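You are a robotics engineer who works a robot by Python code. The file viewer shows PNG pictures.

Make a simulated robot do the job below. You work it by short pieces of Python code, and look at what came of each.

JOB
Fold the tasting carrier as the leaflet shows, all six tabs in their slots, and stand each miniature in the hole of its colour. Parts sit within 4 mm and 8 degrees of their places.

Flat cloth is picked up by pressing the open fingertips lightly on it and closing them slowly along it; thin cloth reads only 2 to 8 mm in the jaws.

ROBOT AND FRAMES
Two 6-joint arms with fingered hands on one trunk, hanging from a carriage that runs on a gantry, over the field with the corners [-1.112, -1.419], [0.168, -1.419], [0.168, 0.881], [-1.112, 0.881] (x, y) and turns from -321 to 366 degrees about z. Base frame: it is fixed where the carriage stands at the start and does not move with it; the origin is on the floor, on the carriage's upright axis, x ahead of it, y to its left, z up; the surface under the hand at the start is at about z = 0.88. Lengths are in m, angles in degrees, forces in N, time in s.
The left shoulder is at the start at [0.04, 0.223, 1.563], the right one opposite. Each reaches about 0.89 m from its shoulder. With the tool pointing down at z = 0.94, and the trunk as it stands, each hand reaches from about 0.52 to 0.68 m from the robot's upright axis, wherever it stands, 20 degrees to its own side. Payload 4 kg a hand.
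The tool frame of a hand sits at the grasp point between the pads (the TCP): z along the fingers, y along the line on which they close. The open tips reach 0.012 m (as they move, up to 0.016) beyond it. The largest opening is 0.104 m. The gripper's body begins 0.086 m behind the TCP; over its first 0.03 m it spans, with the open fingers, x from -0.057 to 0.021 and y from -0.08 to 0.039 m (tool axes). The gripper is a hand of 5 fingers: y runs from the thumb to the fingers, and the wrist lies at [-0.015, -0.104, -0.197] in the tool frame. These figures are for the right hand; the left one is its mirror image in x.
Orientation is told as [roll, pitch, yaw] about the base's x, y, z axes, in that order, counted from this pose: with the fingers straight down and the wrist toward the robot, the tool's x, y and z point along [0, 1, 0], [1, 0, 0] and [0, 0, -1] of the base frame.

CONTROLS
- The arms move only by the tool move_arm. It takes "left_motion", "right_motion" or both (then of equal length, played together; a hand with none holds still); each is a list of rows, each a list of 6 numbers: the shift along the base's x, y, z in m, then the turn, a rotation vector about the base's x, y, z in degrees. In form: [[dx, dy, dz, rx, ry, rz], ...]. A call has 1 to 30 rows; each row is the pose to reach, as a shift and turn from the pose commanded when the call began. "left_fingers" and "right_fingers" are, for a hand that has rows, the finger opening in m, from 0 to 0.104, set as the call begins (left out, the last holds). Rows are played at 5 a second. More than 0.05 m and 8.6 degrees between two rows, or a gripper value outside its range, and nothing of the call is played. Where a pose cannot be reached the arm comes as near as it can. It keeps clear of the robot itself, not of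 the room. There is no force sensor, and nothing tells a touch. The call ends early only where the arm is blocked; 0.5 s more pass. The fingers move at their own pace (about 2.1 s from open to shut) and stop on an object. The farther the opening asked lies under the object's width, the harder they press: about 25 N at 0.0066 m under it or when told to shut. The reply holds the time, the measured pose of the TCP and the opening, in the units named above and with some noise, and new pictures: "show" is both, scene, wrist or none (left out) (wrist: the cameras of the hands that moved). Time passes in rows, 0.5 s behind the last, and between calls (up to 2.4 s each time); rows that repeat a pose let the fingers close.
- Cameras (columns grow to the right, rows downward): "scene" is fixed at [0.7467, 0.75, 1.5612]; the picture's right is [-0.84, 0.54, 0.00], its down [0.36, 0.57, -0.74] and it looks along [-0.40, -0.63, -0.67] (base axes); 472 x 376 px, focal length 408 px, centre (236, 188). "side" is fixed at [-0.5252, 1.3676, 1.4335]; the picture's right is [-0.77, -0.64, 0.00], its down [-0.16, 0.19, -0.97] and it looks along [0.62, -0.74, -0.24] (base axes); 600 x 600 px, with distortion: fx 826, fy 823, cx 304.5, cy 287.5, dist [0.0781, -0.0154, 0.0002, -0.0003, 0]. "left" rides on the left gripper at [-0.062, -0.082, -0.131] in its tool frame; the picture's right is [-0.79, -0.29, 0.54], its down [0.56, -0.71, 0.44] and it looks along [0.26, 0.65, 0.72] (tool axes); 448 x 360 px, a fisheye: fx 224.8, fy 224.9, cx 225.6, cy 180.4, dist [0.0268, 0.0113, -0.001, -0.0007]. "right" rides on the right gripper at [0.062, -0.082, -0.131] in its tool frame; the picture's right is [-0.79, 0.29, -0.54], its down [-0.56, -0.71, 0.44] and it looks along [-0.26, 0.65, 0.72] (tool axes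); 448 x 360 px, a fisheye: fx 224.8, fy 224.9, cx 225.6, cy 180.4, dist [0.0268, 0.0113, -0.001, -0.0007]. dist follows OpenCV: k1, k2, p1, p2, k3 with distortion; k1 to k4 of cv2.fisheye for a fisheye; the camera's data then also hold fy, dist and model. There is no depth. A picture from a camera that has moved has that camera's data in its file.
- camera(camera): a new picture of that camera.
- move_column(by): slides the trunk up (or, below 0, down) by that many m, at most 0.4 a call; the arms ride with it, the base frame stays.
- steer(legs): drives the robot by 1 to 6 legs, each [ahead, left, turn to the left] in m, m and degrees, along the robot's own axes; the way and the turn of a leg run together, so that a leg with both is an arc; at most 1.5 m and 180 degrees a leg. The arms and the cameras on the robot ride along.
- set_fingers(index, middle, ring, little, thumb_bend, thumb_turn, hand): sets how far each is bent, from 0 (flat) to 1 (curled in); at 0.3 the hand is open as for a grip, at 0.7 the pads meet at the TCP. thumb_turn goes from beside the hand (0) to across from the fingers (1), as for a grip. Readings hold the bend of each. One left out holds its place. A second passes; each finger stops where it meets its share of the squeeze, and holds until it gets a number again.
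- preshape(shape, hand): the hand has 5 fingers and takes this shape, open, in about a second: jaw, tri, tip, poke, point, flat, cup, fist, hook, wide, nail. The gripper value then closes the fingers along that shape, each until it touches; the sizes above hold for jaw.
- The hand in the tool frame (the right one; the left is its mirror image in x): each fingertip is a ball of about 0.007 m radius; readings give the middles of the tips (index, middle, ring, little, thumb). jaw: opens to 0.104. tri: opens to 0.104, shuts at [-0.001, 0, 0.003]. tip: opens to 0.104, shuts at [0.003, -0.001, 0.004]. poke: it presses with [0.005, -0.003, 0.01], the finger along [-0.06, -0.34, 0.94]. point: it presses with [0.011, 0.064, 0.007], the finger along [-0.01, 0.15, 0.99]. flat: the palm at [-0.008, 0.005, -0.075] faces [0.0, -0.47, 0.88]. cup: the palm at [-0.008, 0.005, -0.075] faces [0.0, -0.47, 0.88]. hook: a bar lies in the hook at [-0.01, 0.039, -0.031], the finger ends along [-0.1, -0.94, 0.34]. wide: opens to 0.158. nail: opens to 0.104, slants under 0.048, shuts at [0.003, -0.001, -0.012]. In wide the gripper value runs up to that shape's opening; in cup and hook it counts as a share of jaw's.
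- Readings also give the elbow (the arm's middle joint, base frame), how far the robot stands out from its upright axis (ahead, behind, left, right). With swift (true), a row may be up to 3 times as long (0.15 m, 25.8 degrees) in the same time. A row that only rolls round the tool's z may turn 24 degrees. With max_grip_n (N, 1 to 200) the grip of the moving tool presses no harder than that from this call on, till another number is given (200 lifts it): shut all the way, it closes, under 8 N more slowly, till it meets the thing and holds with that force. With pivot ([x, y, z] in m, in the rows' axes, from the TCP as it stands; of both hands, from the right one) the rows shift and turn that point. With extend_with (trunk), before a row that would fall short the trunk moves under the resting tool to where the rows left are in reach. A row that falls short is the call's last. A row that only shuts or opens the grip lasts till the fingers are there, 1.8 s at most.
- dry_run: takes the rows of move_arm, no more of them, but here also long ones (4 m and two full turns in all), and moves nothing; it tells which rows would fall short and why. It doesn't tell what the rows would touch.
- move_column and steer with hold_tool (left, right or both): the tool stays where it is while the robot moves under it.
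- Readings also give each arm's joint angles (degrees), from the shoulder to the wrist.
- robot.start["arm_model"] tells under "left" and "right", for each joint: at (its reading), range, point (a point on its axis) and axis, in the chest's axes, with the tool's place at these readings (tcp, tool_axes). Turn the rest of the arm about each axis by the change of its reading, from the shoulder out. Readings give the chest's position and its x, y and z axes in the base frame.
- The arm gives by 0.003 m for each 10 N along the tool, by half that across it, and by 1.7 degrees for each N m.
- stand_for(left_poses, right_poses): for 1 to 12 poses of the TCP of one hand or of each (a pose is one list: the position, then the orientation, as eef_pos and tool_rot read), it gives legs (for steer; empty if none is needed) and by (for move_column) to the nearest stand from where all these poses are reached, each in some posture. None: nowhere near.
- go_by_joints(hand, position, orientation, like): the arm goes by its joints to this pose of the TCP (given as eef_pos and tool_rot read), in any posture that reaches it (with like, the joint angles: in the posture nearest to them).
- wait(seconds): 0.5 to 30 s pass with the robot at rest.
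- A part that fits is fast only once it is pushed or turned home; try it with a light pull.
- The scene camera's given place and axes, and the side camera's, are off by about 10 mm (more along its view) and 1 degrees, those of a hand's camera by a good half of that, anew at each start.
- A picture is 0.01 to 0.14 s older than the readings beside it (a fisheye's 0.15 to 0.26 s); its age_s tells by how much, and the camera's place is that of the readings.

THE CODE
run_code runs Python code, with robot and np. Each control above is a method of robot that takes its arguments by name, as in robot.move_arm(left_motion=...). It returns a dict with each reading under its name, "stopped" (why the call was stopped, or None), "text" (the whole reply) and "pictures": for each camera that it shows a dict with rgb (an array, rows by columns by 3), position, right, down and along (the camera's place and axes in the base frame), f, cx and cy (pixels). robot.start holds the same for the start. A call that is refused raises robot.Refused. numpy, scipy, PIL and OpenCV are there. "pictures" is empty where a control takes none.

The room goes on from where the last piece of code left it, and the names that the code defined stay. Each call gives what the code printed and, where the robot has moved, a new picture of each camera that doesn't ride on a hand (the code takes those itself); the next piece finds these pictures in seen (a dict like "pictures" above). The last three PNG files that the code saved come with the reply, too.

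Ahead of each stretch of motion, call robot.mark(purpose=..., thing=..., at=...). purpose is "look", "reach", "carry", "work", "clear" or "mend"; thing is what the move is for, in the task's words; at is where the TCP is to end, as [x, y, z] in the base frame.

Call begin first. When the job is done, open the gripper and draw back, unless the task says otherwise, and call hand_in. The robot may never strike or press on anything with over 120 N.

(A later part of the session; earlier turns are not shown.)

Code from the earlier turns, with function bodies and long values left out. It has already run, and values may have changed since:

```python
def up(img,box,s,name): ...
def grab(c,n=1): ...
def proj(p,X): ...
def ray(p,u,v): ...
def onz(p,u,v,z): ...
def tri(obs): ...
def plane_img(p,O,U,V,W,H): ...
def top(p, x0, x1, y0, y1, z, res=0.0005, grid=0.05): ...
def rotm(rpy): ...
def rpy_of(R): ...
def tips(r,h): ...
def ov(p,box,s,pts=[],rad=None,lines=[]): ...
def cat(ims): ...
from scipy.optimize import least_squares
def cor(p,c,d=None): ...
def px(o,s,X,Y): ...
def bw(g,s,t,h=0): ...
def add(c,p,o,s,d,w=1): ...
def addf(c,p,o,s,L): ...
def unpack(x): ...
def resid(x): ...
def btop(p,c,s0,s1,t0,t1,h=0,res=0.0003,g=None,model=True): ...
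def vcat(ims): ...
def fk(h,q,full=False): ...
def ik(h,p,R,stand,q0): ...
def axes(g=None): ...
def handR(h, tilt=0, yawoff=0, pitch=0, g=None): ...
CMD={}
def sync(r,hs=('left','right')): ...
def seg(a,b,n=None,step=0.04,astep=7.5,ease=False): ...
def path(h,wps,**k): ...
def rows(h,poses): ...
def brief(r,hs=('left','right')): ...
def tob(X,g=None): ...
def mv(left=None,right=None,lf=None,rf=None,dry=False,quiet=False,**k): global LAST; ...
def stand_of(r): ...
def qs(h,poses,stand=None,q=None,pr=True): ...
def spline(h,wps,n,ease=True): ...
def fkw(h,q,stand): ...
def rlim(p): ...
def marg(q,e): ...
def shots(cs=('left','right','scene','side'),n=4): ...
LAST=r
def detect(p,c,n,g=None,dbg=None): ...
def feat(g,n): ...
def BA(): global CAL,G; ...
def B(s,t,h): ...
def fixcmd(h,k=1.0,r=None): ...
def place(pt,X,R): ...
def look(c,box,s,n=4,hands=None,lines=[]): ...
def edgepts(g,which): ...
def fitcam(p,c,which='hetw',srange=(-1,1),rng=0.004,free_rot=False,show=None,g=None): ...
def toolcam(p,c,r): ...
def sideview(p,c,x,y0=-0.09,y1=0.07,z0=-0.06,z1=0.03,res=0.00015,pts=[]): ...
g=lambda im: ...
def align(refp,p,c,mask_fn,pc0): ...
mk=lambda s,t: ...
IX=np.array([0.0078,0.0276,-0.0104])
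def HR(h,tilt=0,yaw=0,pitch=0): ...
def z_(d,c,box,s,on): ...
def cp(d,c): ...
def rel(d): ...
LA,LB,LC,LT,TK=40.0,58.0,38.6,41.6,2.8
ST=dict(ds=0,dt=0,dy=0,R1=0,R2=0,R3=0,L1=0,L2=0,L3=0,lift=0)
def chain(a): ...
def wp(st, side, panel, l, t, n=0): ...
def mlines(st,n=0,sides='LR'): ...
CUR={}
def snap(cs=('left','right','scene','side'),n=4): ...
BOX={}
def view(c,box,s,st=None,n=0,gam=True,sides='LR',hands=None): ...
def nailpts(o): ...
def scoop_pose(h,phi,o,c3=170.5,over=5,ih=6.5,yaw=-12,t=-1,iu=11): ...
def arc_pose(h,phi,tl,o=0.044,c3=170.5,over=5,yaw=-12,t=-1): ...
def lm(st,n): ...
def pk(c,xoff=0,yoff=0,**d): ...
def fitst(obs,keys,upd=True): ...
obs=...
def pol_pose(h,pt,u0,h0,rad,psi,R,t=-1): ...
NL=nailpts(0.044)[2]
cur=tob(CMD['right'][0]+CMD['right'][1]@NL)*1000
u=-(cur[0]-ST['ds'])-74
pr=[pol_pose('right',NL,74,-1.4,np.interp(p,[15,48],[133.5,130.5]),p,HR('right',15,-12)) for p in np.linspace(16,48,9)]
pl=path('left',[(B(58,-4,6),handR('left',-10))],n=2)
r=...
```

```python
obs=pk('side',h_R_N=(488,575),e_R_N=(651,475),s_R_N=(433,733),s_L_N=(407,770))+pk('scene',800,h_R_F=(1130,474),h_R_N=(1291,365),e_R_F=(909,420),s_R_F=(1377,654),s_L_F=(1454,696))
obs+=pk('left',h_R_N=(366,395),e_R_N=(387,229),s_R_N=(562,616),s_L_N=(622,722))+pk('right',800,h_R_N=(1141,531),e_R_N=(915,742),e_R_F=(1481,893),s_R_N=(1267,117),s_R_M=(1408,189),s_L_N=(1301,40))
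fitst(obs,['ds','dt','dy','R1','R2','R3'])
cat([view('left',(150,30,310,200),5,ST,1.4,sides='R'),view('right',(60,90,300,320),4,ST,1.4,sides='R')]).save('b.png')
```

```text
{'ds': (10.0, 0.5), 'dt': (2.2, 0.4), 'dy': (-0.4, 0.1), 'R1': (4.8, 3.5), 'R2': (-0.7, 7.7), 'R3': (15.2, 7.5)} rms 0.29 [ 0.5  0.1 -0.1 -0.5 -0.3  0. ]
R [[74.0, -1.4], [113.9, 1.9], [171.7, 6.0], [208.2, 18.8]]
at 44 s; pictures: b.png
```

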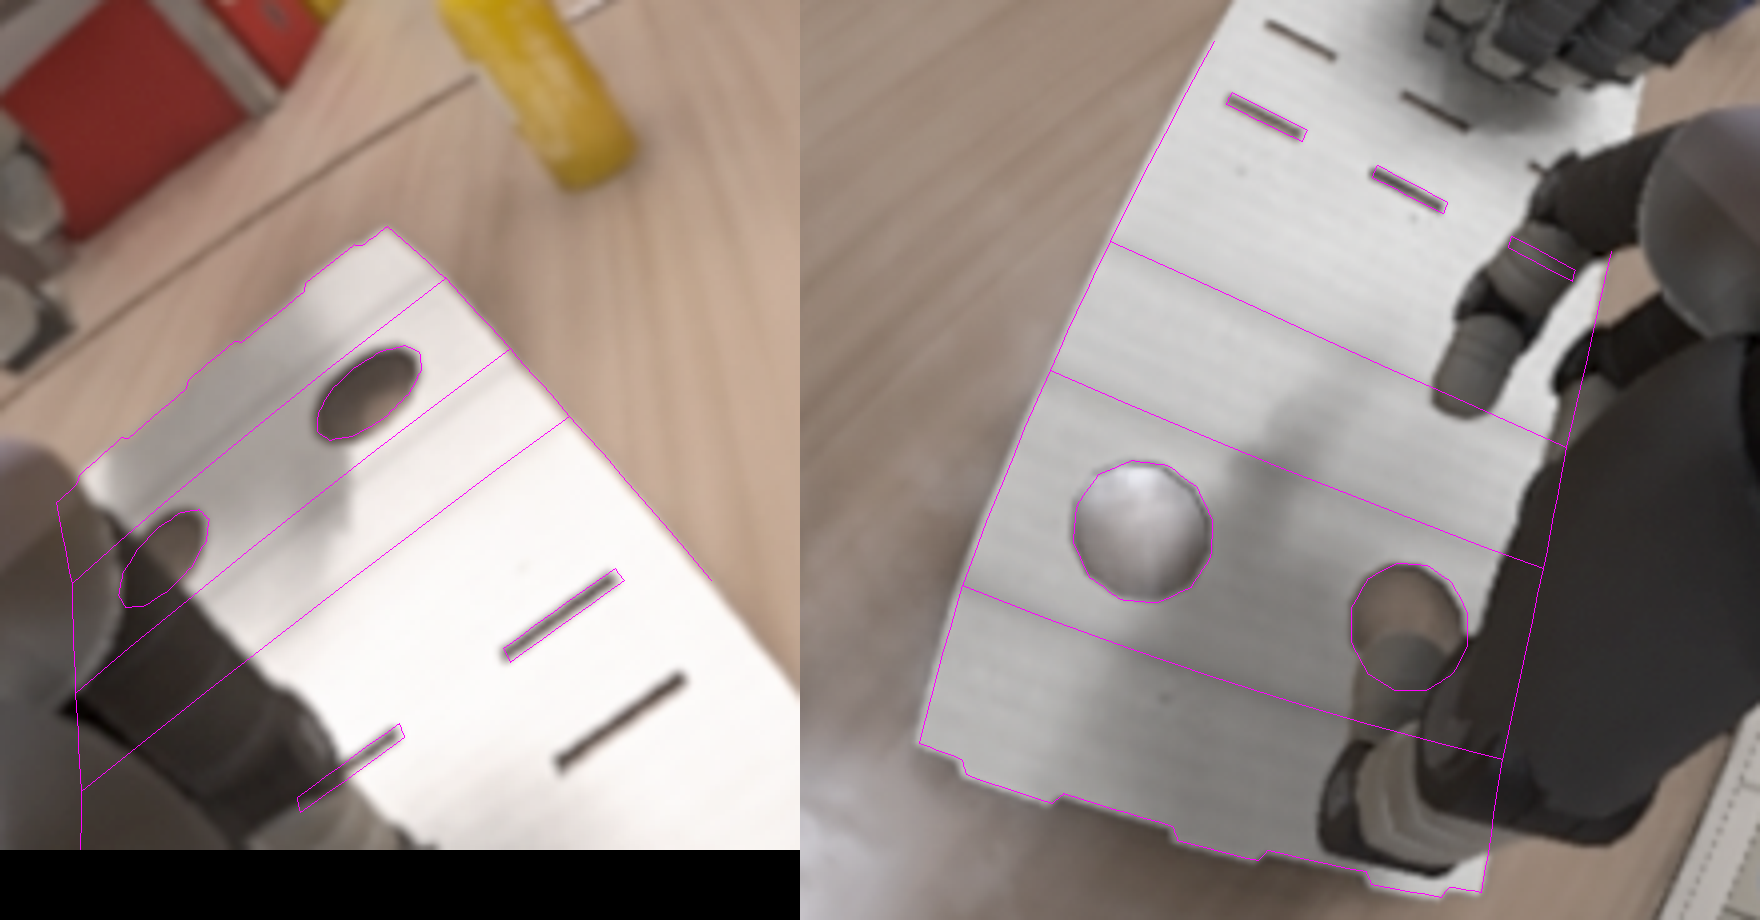

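```python
ST.update(R1=3,R2=2.5,R3=13)
def U(h,u,t,z): return B(ST['ds']+(-u if h=='right' else u),t,z)
robot.mark(purpose='reach',thing='tasting carrier: right wing, lip of the end panel',at=B(-170,5,3).tolist())
R=HR('right',-12,-12); th=nailpts(0.044)[0]
pr=spline('right',[place(th,U('right',212,0,62),HR('right',-3,-12)),place(th,U('right',226,0,26),R),place(th,U('right',223,0,9),R)],8)+[place(th,U('right',218,0,8),R)]
for p,R_ in pr: print(np.round(tob(p+R_@th)*1000,1),np.round(tob(p+R_@IX)*1000,1))
r=mv(None,pr,dry=True)
```

```text
[-160.7   -0.5   98.9] [-104.3    3.7   84.2]
[-171.1   -0.4   91.1] [-113.8    4.    80. ]
[-182.6   -0.2   81.6] [-124.7    4.3   74.6]
[-1.943e+02 -1.000e-01  7.040e+01] [-136.1    4.5   67.9]
[-205.5    0.    57.7] [-147.3    4.6   59.5]
[-213.8    0.    42.8] [-155.9    4.6   48.8]
[-215.9    0.    25.1] [-158.4    4.5   34.6]
[-213.   -0.    9.] [-155.5    4.5   18.5]
[-208.    0.    8.] [-150.5    4.5   17.5]
every row is in reach
right fingertips at the last pose, as now bent (base frame): [[0.507, -0.149, 0.899], [0.533, -0.184, 0.928], [0.549, -0.186, 0.935], [0.566, -0.187, 0.941], [0.525, -0.204, 0.889]]
at 44 s; pictures: scene, side
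```

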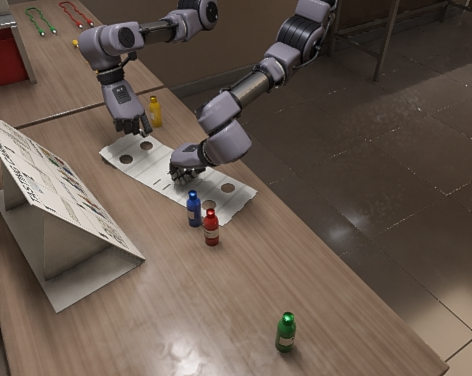

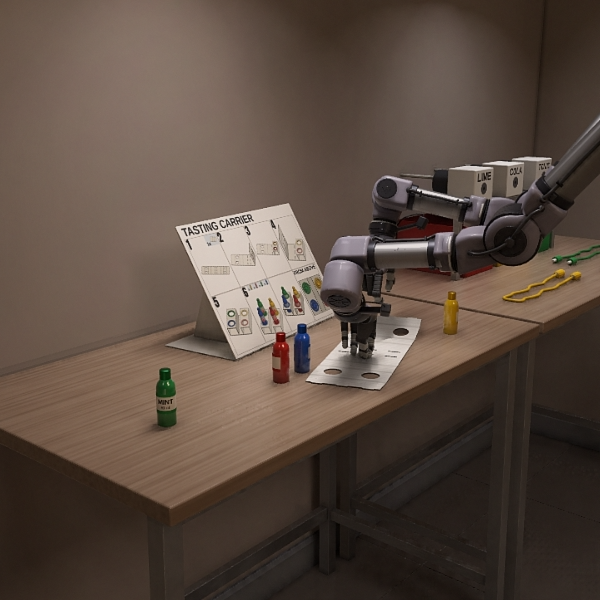

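```python
r=mv(None,pr,quiet=True)
robot.mark(purpose='work',thing='tasting carrier: right wing, outer crease',at=B(-160,5,10).tolist())
th=nailpts(0.026)[0]
pr=path('right',[place(th,U('right',201,0,7.5),HR('right',-9,-12))],n=3)
r=mv(None,pr,rf=0.026); print(r['right_fingertips'][0],r['right_fingertips'][4])
snap()
cat([view('left',(150,50,290,190),6,ST,1.4,sides='R',hands=['right']),view('right',(60,90,300,320),4,ST,1.4,sides='R',hands=['right'])]).save('b.png')
```

```text
t 46.9 stopped None chest [-0.0458, -0.2147, 1.4532]
  ! right joints allow a turn about the tool's z of: [90.0, -20.0]
right stz [-166.1    4.4   -2.2] err [ 2.4 -0.6 -0.2] [ 0.5 -0.1  0. ] open 0.027 nail [0.76, 0.95, 0.97, 0.98, 0.54, 1.0] q [27.6, 3.7, 0.0, 56.6, 49.9, -78.8, -87.4]
   tips [[-158.5, -0.5, 18.1], [-179.8, 11.4, 46.4], [-187.8, 26.1, 54.2], [-194.4, 40.6, 60.5], [-182.4, -0.5, 11.0]]
[0.0063, 0.0097, -0.019] [0.0014, -0.0146, -0.0158]
at 47 s; pictures: scene, side, b.png
```

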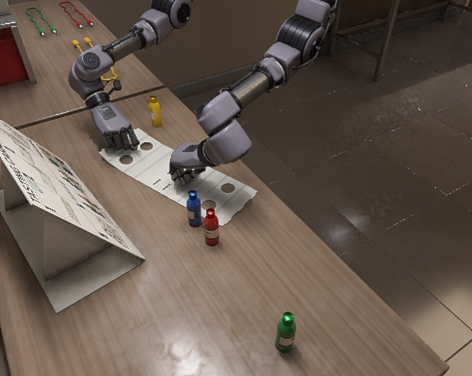

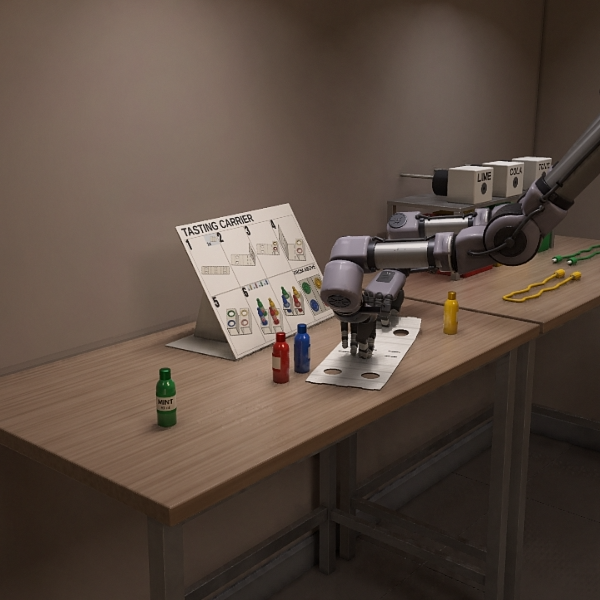

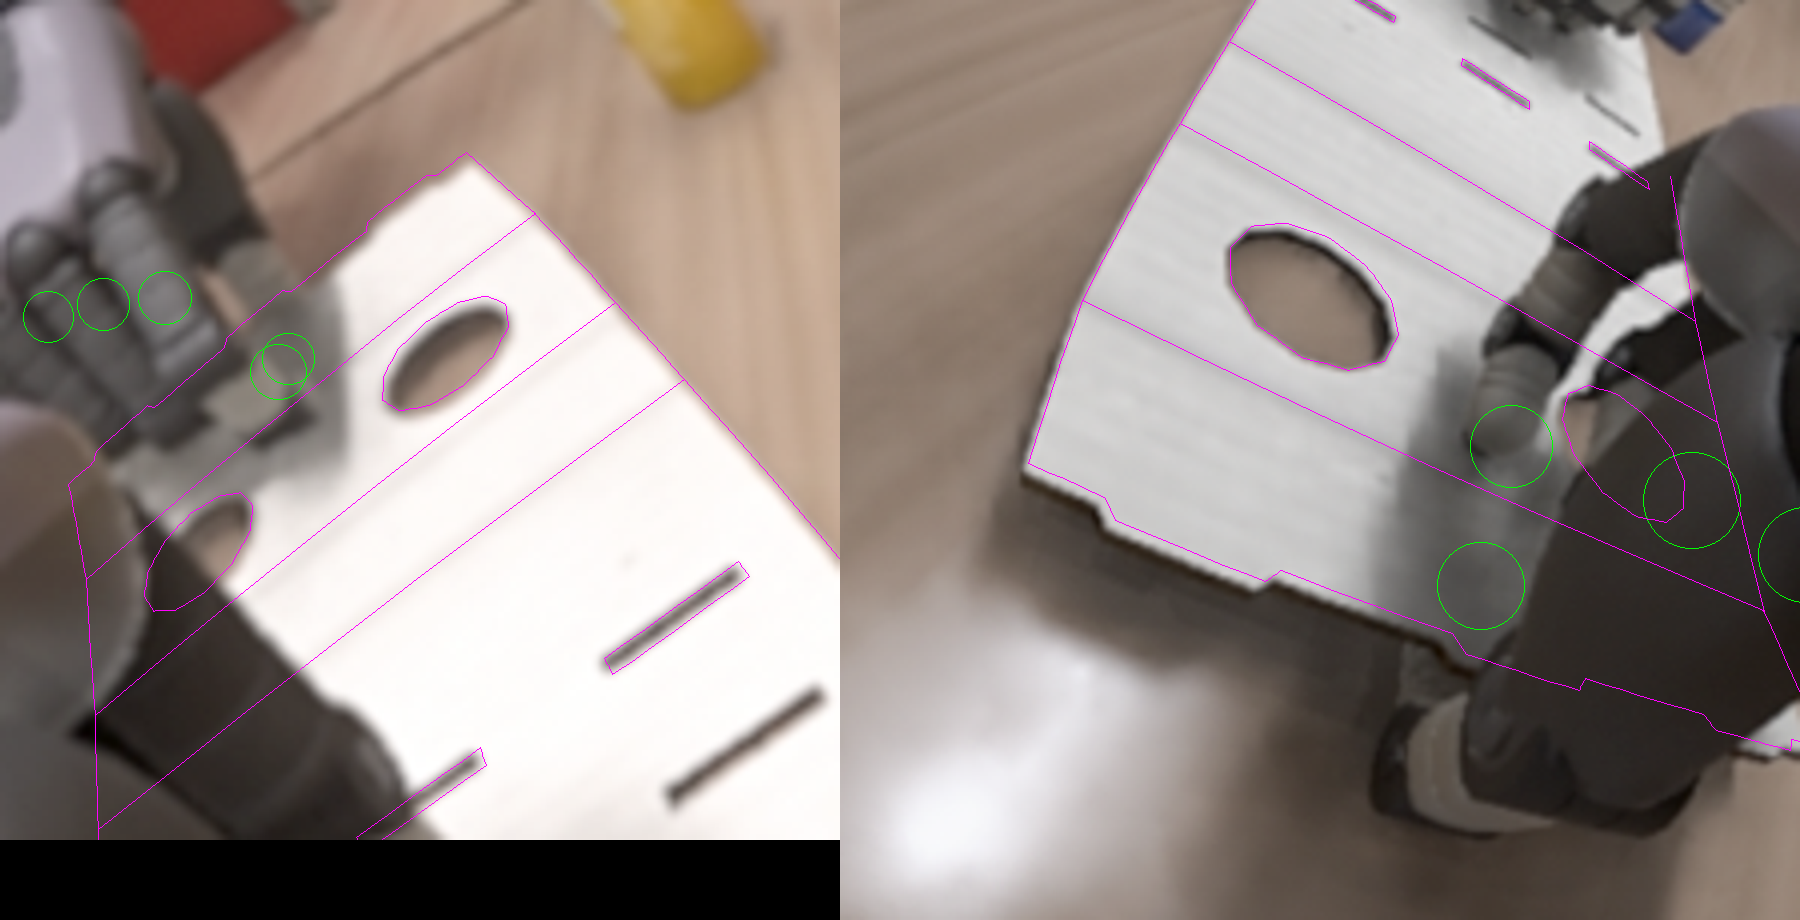

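```python
def anvil(h,o,tl,u=160,hi=None,t=4,yaw=-12,over=2):
    mir=np.array([1 if h=='right' else -1,1,1]); ix=nailpts(o)[1]*mir; a=np.radians(tl)
    if hi is None: hi=max(9,7.5-3.1*np.cos(a)+17*np.sin(a))+0.5-over
    return place(ix,U(h,u,t,hi),HR(h,tl,yaw))
pr=path('right',[anvil('right',0.022,12)],n=6)
r=mv(None,pr,rf=0.022); print(r['right_fingertips'][0],r['right_fingertips'][4])
snap(); ST.update(R1=0,R2=2,R3=50)
cat([view('left',(150,50,290,190),6,ST,1.4,sides='R',hands=['right']),view('right',(60,90,300,320),4,ST,0,sides='R',hands=['right'])]).save('b.png')
cat([view('side',(350,290,440,370),9,ST,1.4,sides='R'),view('scene',(85,110,185,190),9,ST,1.4,sides='R')]).save('a.png')
```

```text
t 48.6 stopped None chest [-0.0458, -0.2151, 1.4533]
  ! right joints allow a turn about the tool's z of: [50.0, -20.0]
right stz [-169.     5.6   -0.2] err [ 0.6 -2.2 -0.9] [ 0.8  0.1 -0.1] open 0.012 nail [0.76, 0.95, 0.97, 0.98, 0.5, 1.0] q [29.2, -5.0, 0.0, 57.8, 20.9, -81.1, -77.9]
   tips [[-158.6, 0.9, 14.2], [-165.3, 16.5, 49.4], [-170.3, 31.8, 58.4], [-174.6, 46.8, 64.7], [-184.3, 1.1, 15.7]]
[0.0068, 0.0063, -0.0159] [0.0012, -0.0186, -0.0125]
at 49 s; pictures: scene, side, b.png, a.png
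```

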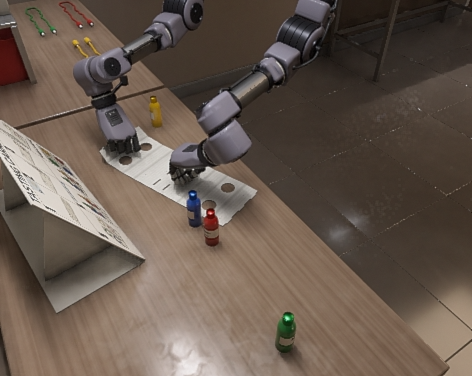

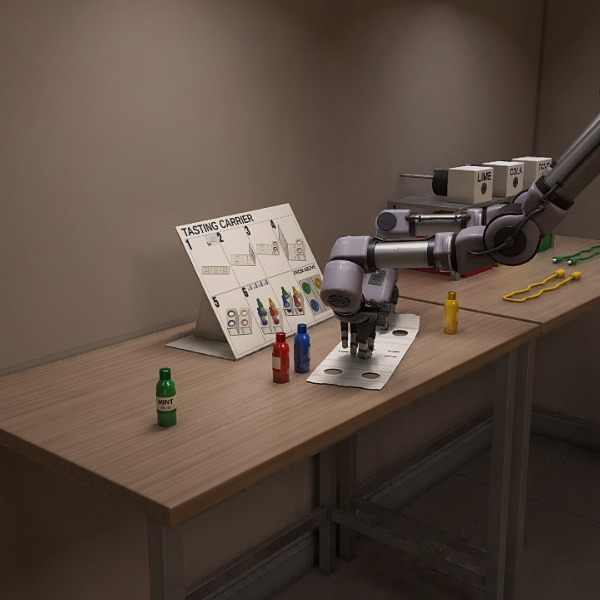

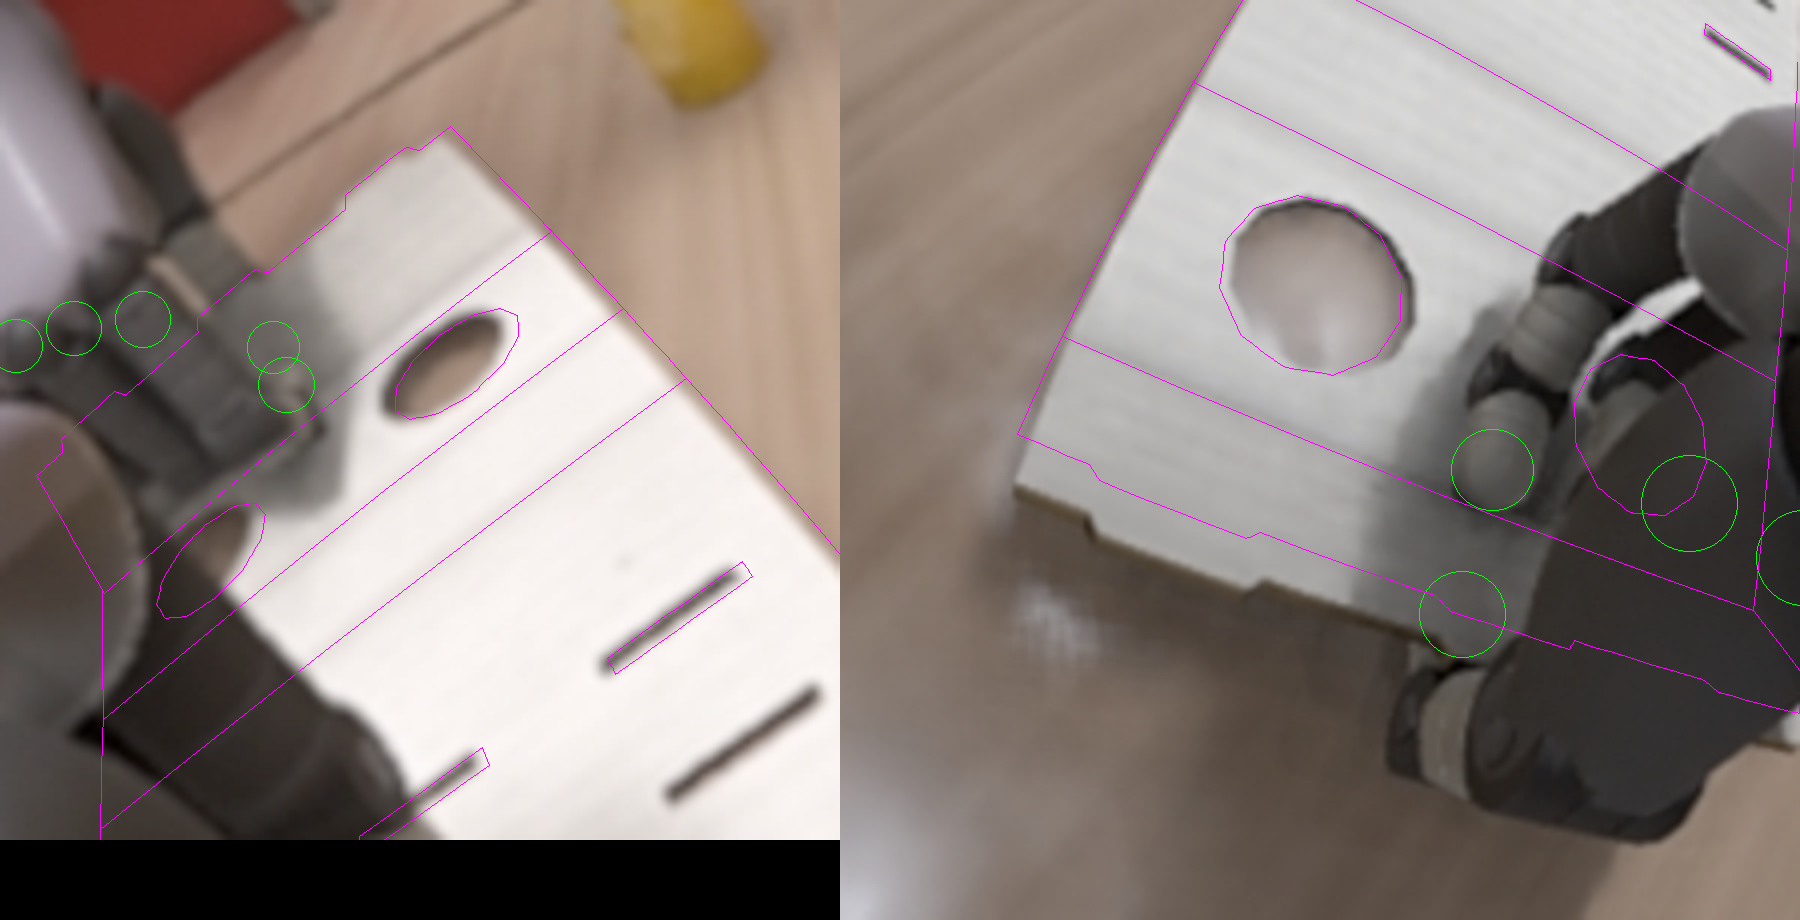

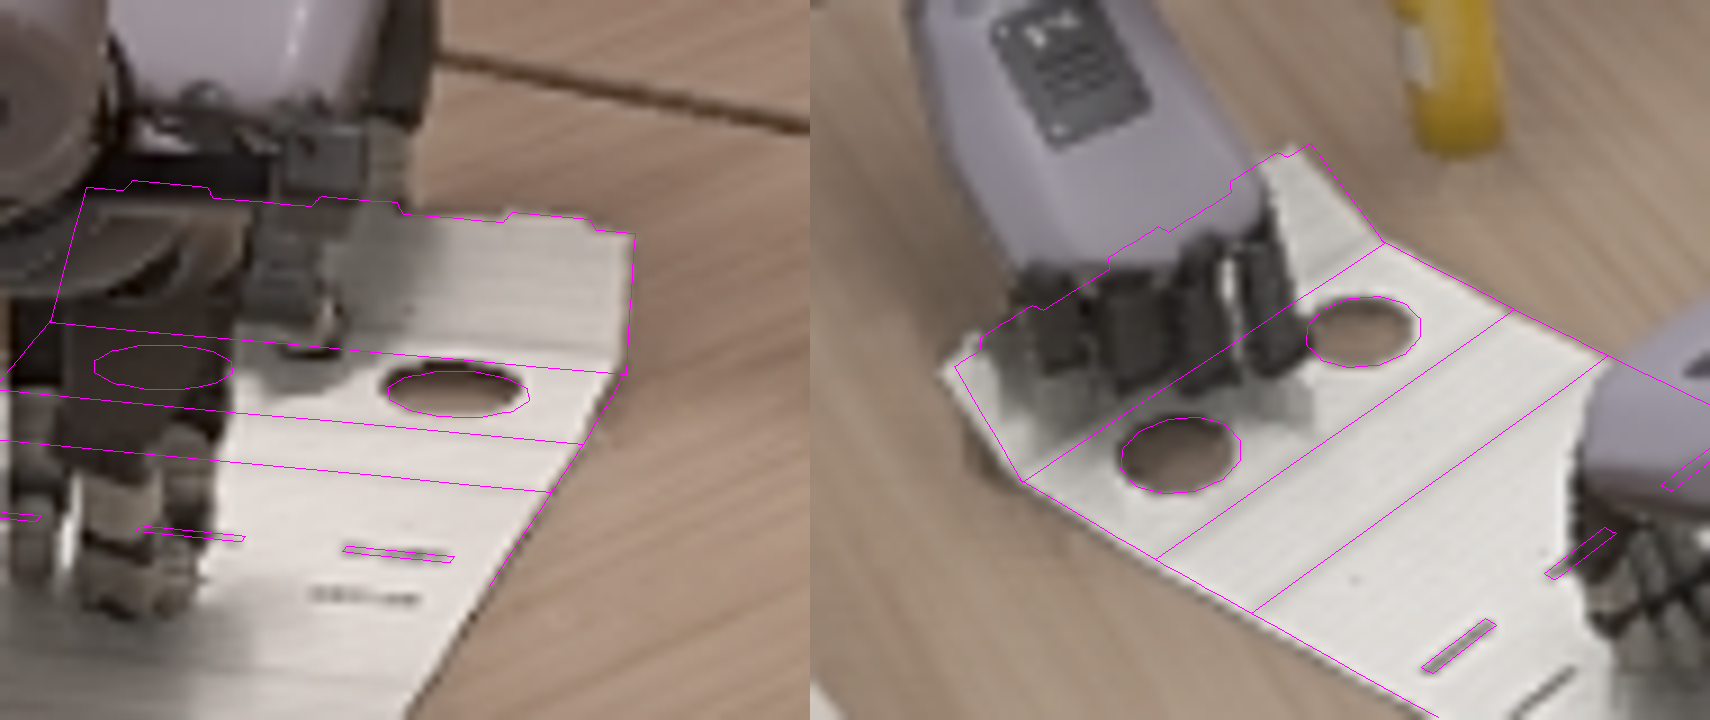

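```python
PN=np.array([0.003,-0.001,-0.013])
print(np.round(tob(CMD['right'][0]+CMD['right'][1]@PN)*1000,1))
pr=path('right',[place(PN,U('right',174,3,17),HR('right',23,-12))],n=4)
r=mv(None,pr,rf=0.013,max_grip_n=12); print(r['right_fingertips'][0],r['right_fingertips'][4])
pr=path('right',[place(PN,U('right',164,3,21),HR('right',34,-10))],n=5)
r=mv(None,pr,dry=True)
if 'every row' in r['text']:
    r=mv(None,pr,rf=0.0); print(r['right_fingertips'][0],r['right_fingertips'][4])
snap(); ST.update(R1=0,R2=5,R3=100)
cat([view('left',(150,50,290,190),6,ST,1.4,sides='R',hands=['right']),view('right',(60,90,300,320),4,ST,0,sides='R',hands=['right'])]).save('b.png')
cat([view('side',(350,290,440,370),9,ST,1.4,sides='R'),view('scene',(85,110,185,190),9,ST,1.4,sides='R')]).save('a.png')
```

```text
[-167.3    5.2   13.7]
t 50.1 stopped None chest [-0.0454, -0.2154, 1.4532]
  ! right joints allow a turn about the tool's z of: [30.0, -20.0]
right stz [-171.5    6.6    7.3] err [-2.8  1.5  2.7] [ 0.7 -0.1  0.1] open 0.0109 nail [0.74, 0.93, 0.95, 0.96, 0.5, 1.0] q [30.8, -9.4, 0.0, 55.0, 6.1, -81.8, -74.3]
   tips [[-156.2, 2.4, 14.1], [-160.0, 19.3, 52.7], [-162.9, 34.9, 61.7], [-165.1, 51.0, 68.3], [-180.0, 5.4, 24.5]]
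[0.0072, 0.0105, -0.0116] [-0.0006, -0.0144, -0.0126]
every row is in reach
right fingertips at the last pose, as now bent (base frame): [[0.502, -0.144, 0.894], [0.518, -0.134, 0.932], [0.533, -0.129, 0.94], [0.548, -0.123, 0.947], [0.514, -0.163, 0.909]]
t 51.8 stopped None chest [-0.0455, -0.2152, 1.4532]
  ! right joints allow a turn about the tool's z of: [10.0, -20.0]
right stz [-163.1    5.3    9.9] err [-2.2  0.5  0.3] [ 0.5 -0.1  0.1] open 0.004 nail [0.77, 0.97, 0.99, 1.0, 0.5, 1.0] q [33.9, -14.3, 0.0, 46.5, -8.7, -80.1, -70.8]
   tips [[-152.8, 1.0, 21.6], [-139.0, 19.0, 55.4], [-140.3, 35.3, 64.8], [-141.9, 51.7, 70.2], [-167.0, 4.3, 28.4]]
[0.006, 0.0014, -0.0149] [0.0002, -0.0136, -0.0132]
at 52 s; pictures: scene, side, b.png, a.png
```

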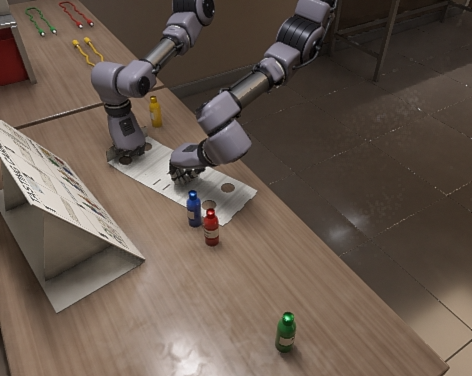

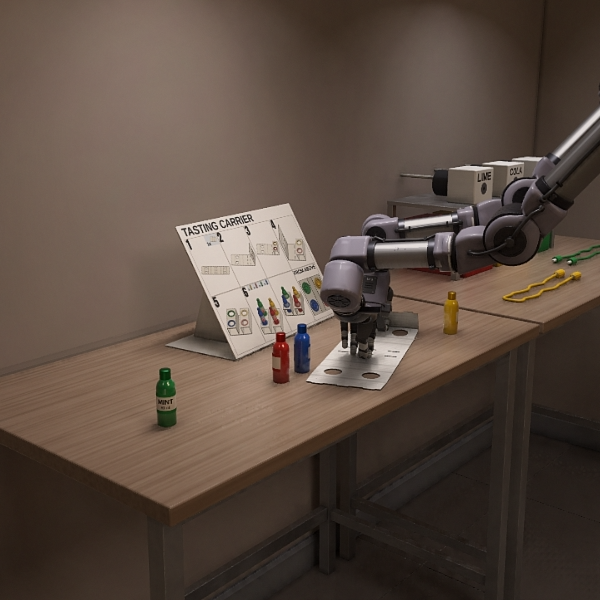

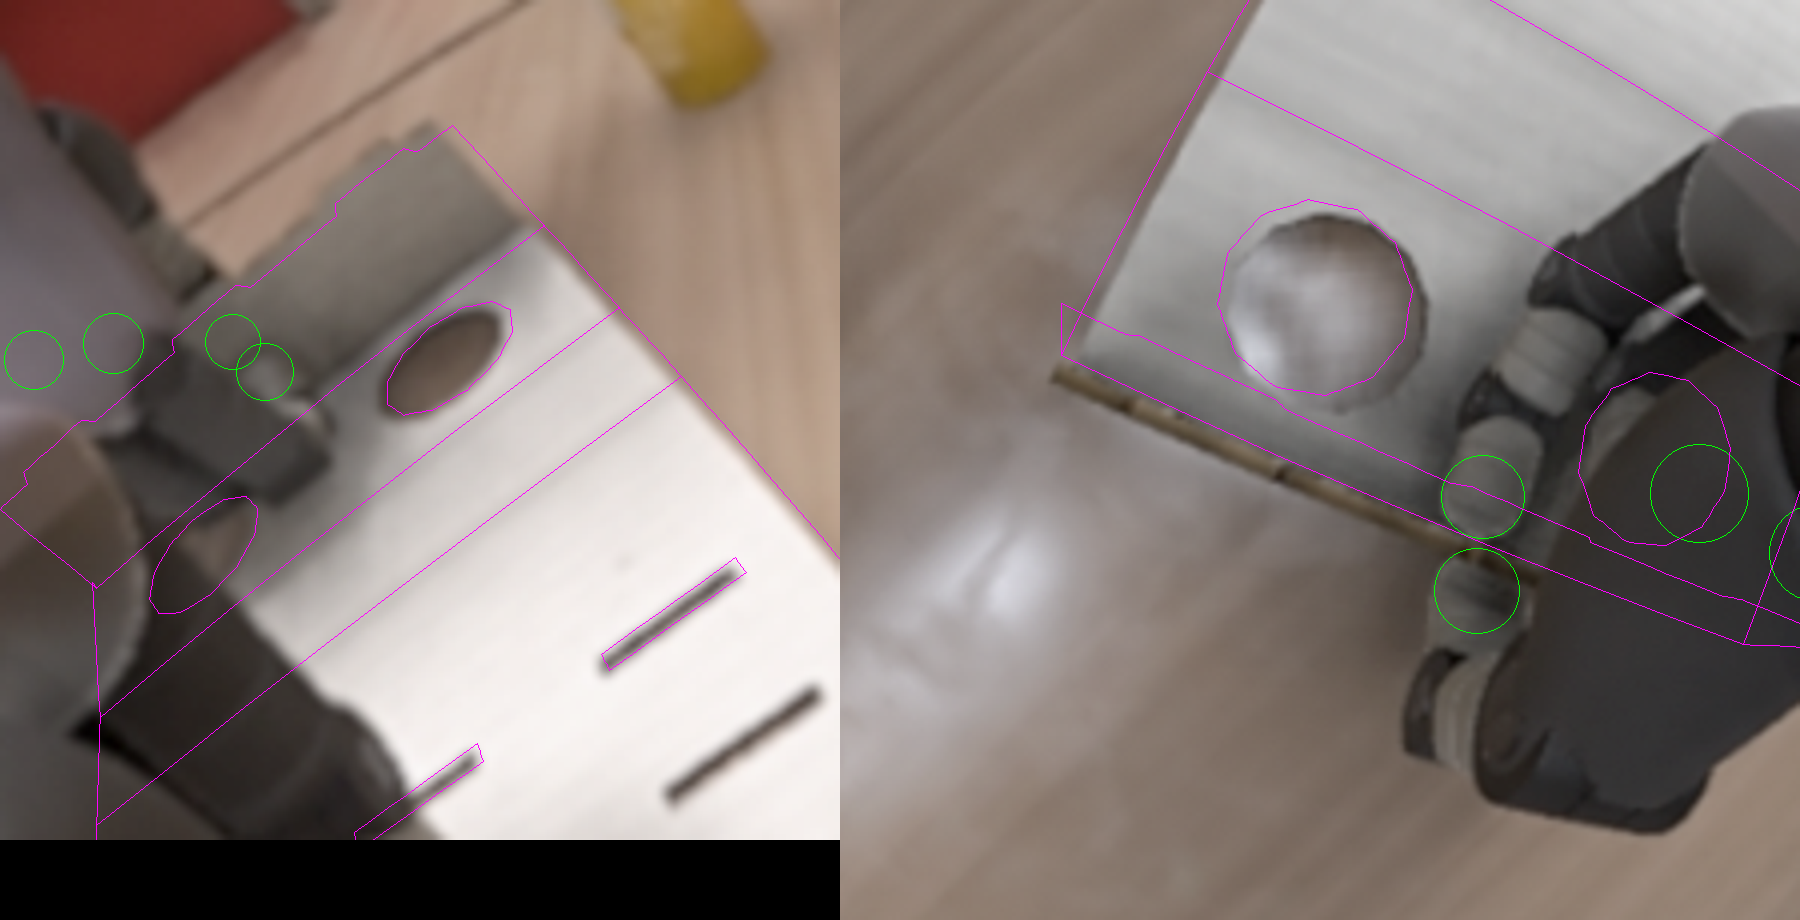

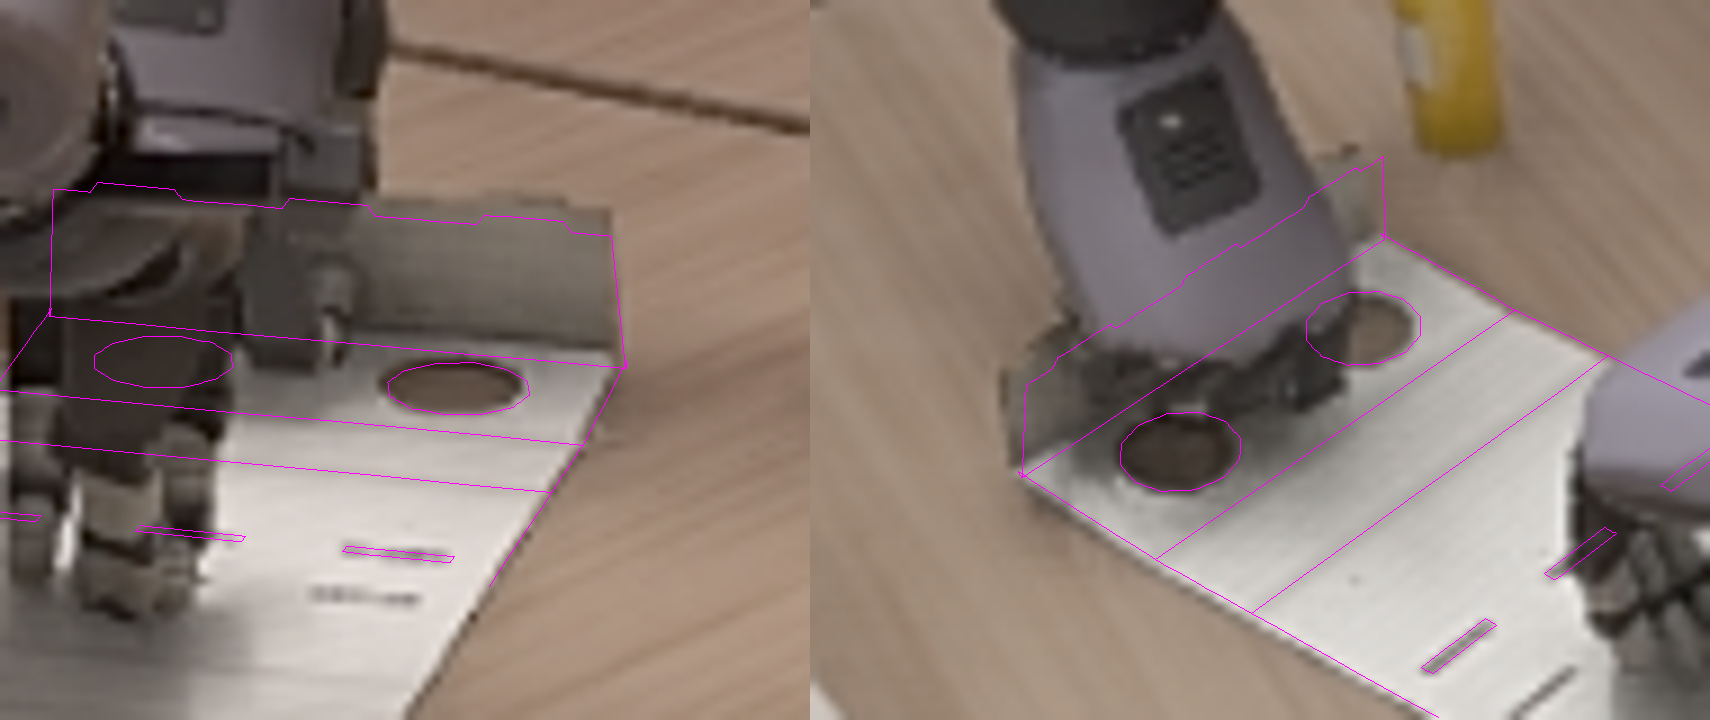

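```python
obs=pk('side',h_R_N=(452,383),e_R_N_m=(611,211),t_R_N_m=(528,197),c3_R_N=(614,350),s_R_N=(398,553),s_L_N=(366,597))+pk('scene',810,h_R_F=(1180,453),e_R_F_m=(1003,373),s_R_F=(1458,647))
obs+=pk('left',h_R_N=(443,363),e_R_N_m=(433,124),c3_R_N=(527,225),s_R_N=(670,619),s_L_N=(744,744))+pk('right',840,h_R_N=(1327,312),e_R_N_m=(1054,374),t_R_N_m=(1205,440))
fitst(obs,['ds','dt','dy','R1','R2','R3'])
cat([view('left',(150,50,290,190),6,ST,1.4,sides='R'),view('right',(60,90,300,320),4,ST,0,sides='R')]).save('b.png')
```

```text
{'ds': (9.3, 0.7), 'dt': (2.6, 0.5), 'dy': (0.4, 0.2), 'R1': (-1.0, 2.3), 'R2': (8.6, 4.1), 'R3': (87.9, 2.0)} rms 0.63 [ 0.2  0.5 -0.9  1.1 -0.4 -0.1]
R [[74.0, -1.4], [114.0, -2.1], [171.5, 5.6], [167.8, 44.0]]
at 52 s; pictures: b.png
```

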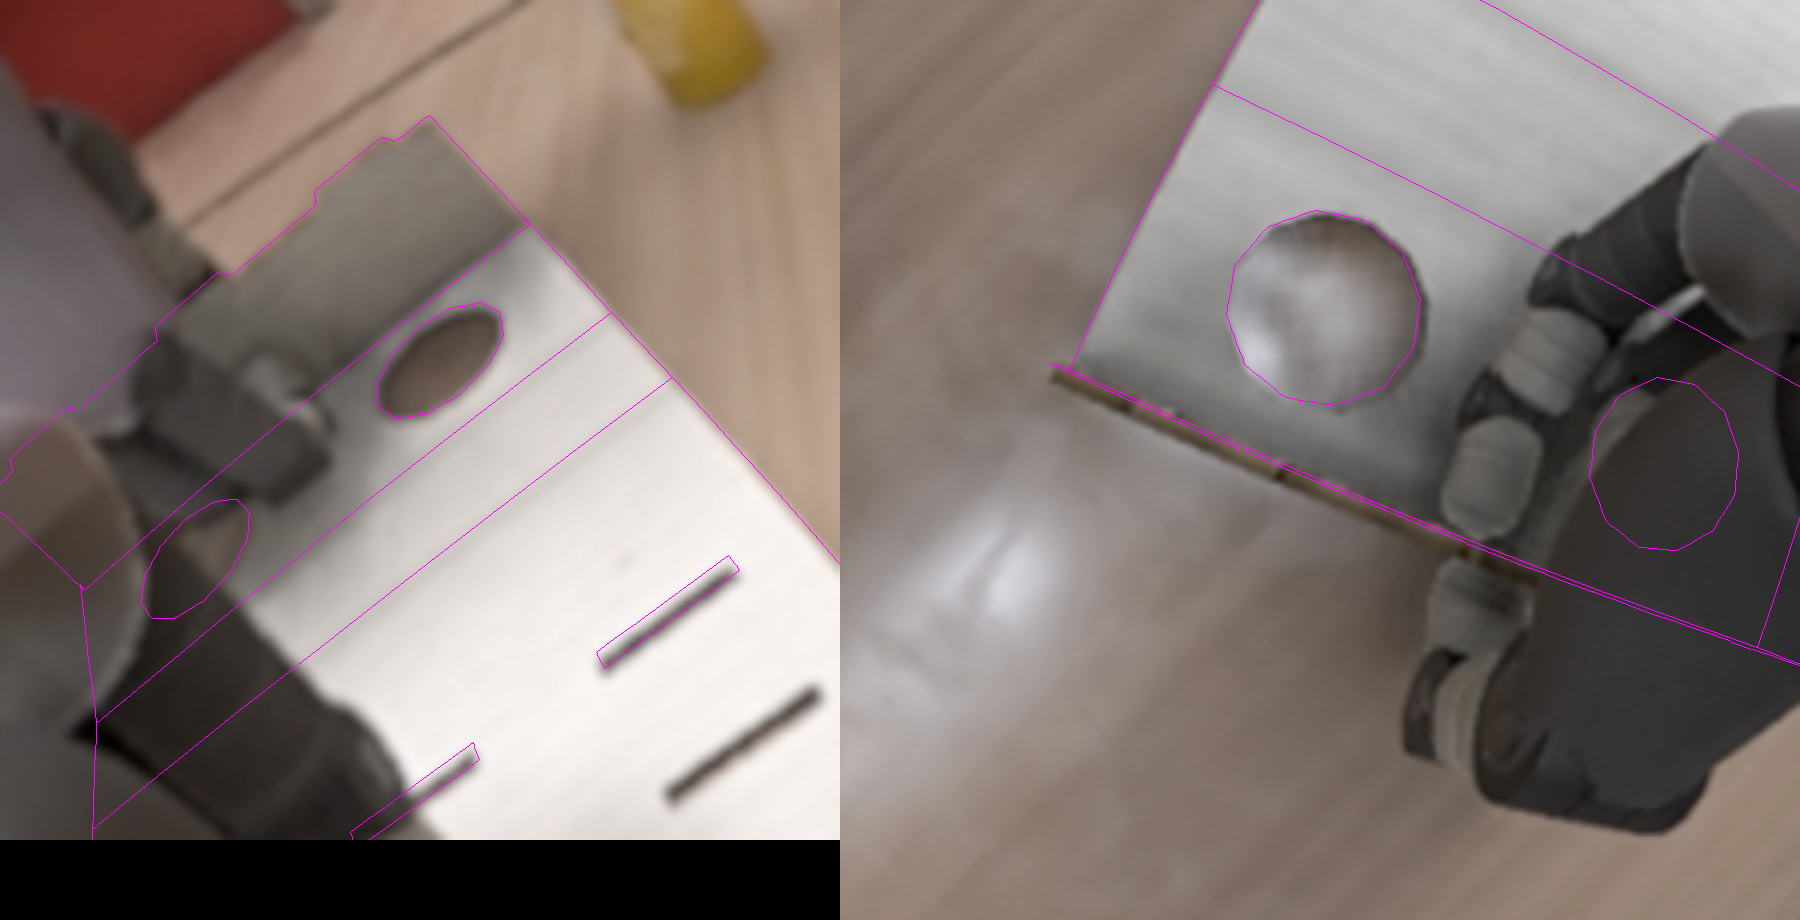

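```python
ST.update(ds=9.7,dy=0.1,dt=2.5)
robot.mark(purpose='work',thing='tasting carrier: right wing, middle crease',at=B(-132,5,38).tolist())
pr=[]
for a in np.linspace(29,65,9):
    k=(a-25.6)/39.4; rho=61.2-1.5*k; f=np.radians(a)
    pr.append(place(PN,U('right',114+rho*np.cos(f)-5.2,3,-1.4+rho*np.sin(f)-4+0.5*k),HR('right',34,-10+5*k)))
r=mv(None,pr,dry=True)
if 'every row' in r['text']:
    r=mv(None,pr); print(r['right_fingertips'][0],r['right_fingertips'][4])
    snap(); ST.update(R1=5,R2=38,R3=92)
    cat([view('left',(150,50,290,190),6,ST,0,sides='R'),view('right',(60,90,300,320),4,ST,0,sides='R')]).save('b.png')
    cat([view('side',(350,290,440,370),9,ST,0,sides='R'),view('scene',(85,110,185,190),9,ST,0,sides='R')]).save('a.png')
else: qs('right',pr)
```

```text
every row is in reach
right fingertips at the last pose, as now bent (base frame): [[0.493, -0.123, 0.93], [0.503, -0.102, 0.967], [0.518, -0.095, 0.975], [0.533, -0.089, 0.981], [0.503, -0.135, 0.938]]
t 54.3 stopped None chest [-0.0452, -0.2148, 1.4519]
  ! right joints allow a turn about the tool's z of: [0.0, -20.0]
right stz [-133.9    5.8   38. ] err [-2.9  0.4  0.2] [-0.1 -0.   0. ] open 0.0005 nail [0.78, 1.0, 1.0, 1.0, 0.5, 1.0] q [33.5, -18.0, 0.0, 50.7, -12.3, -85.0, -73.9]
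   tips [[-125.6, 0.8, 50.3], [-104.5, 18.8, 87.6], [-103.6, 35.5, 93.7], [-104.2, 51.5, 100.8], [-139.5, 5.4, 56.3]]
[0.0057, -0.0004, -0.0145] [-0.0001, -0.0149, -0.012]
at 54 s; pictures: scene, side, b.png, a.png
```

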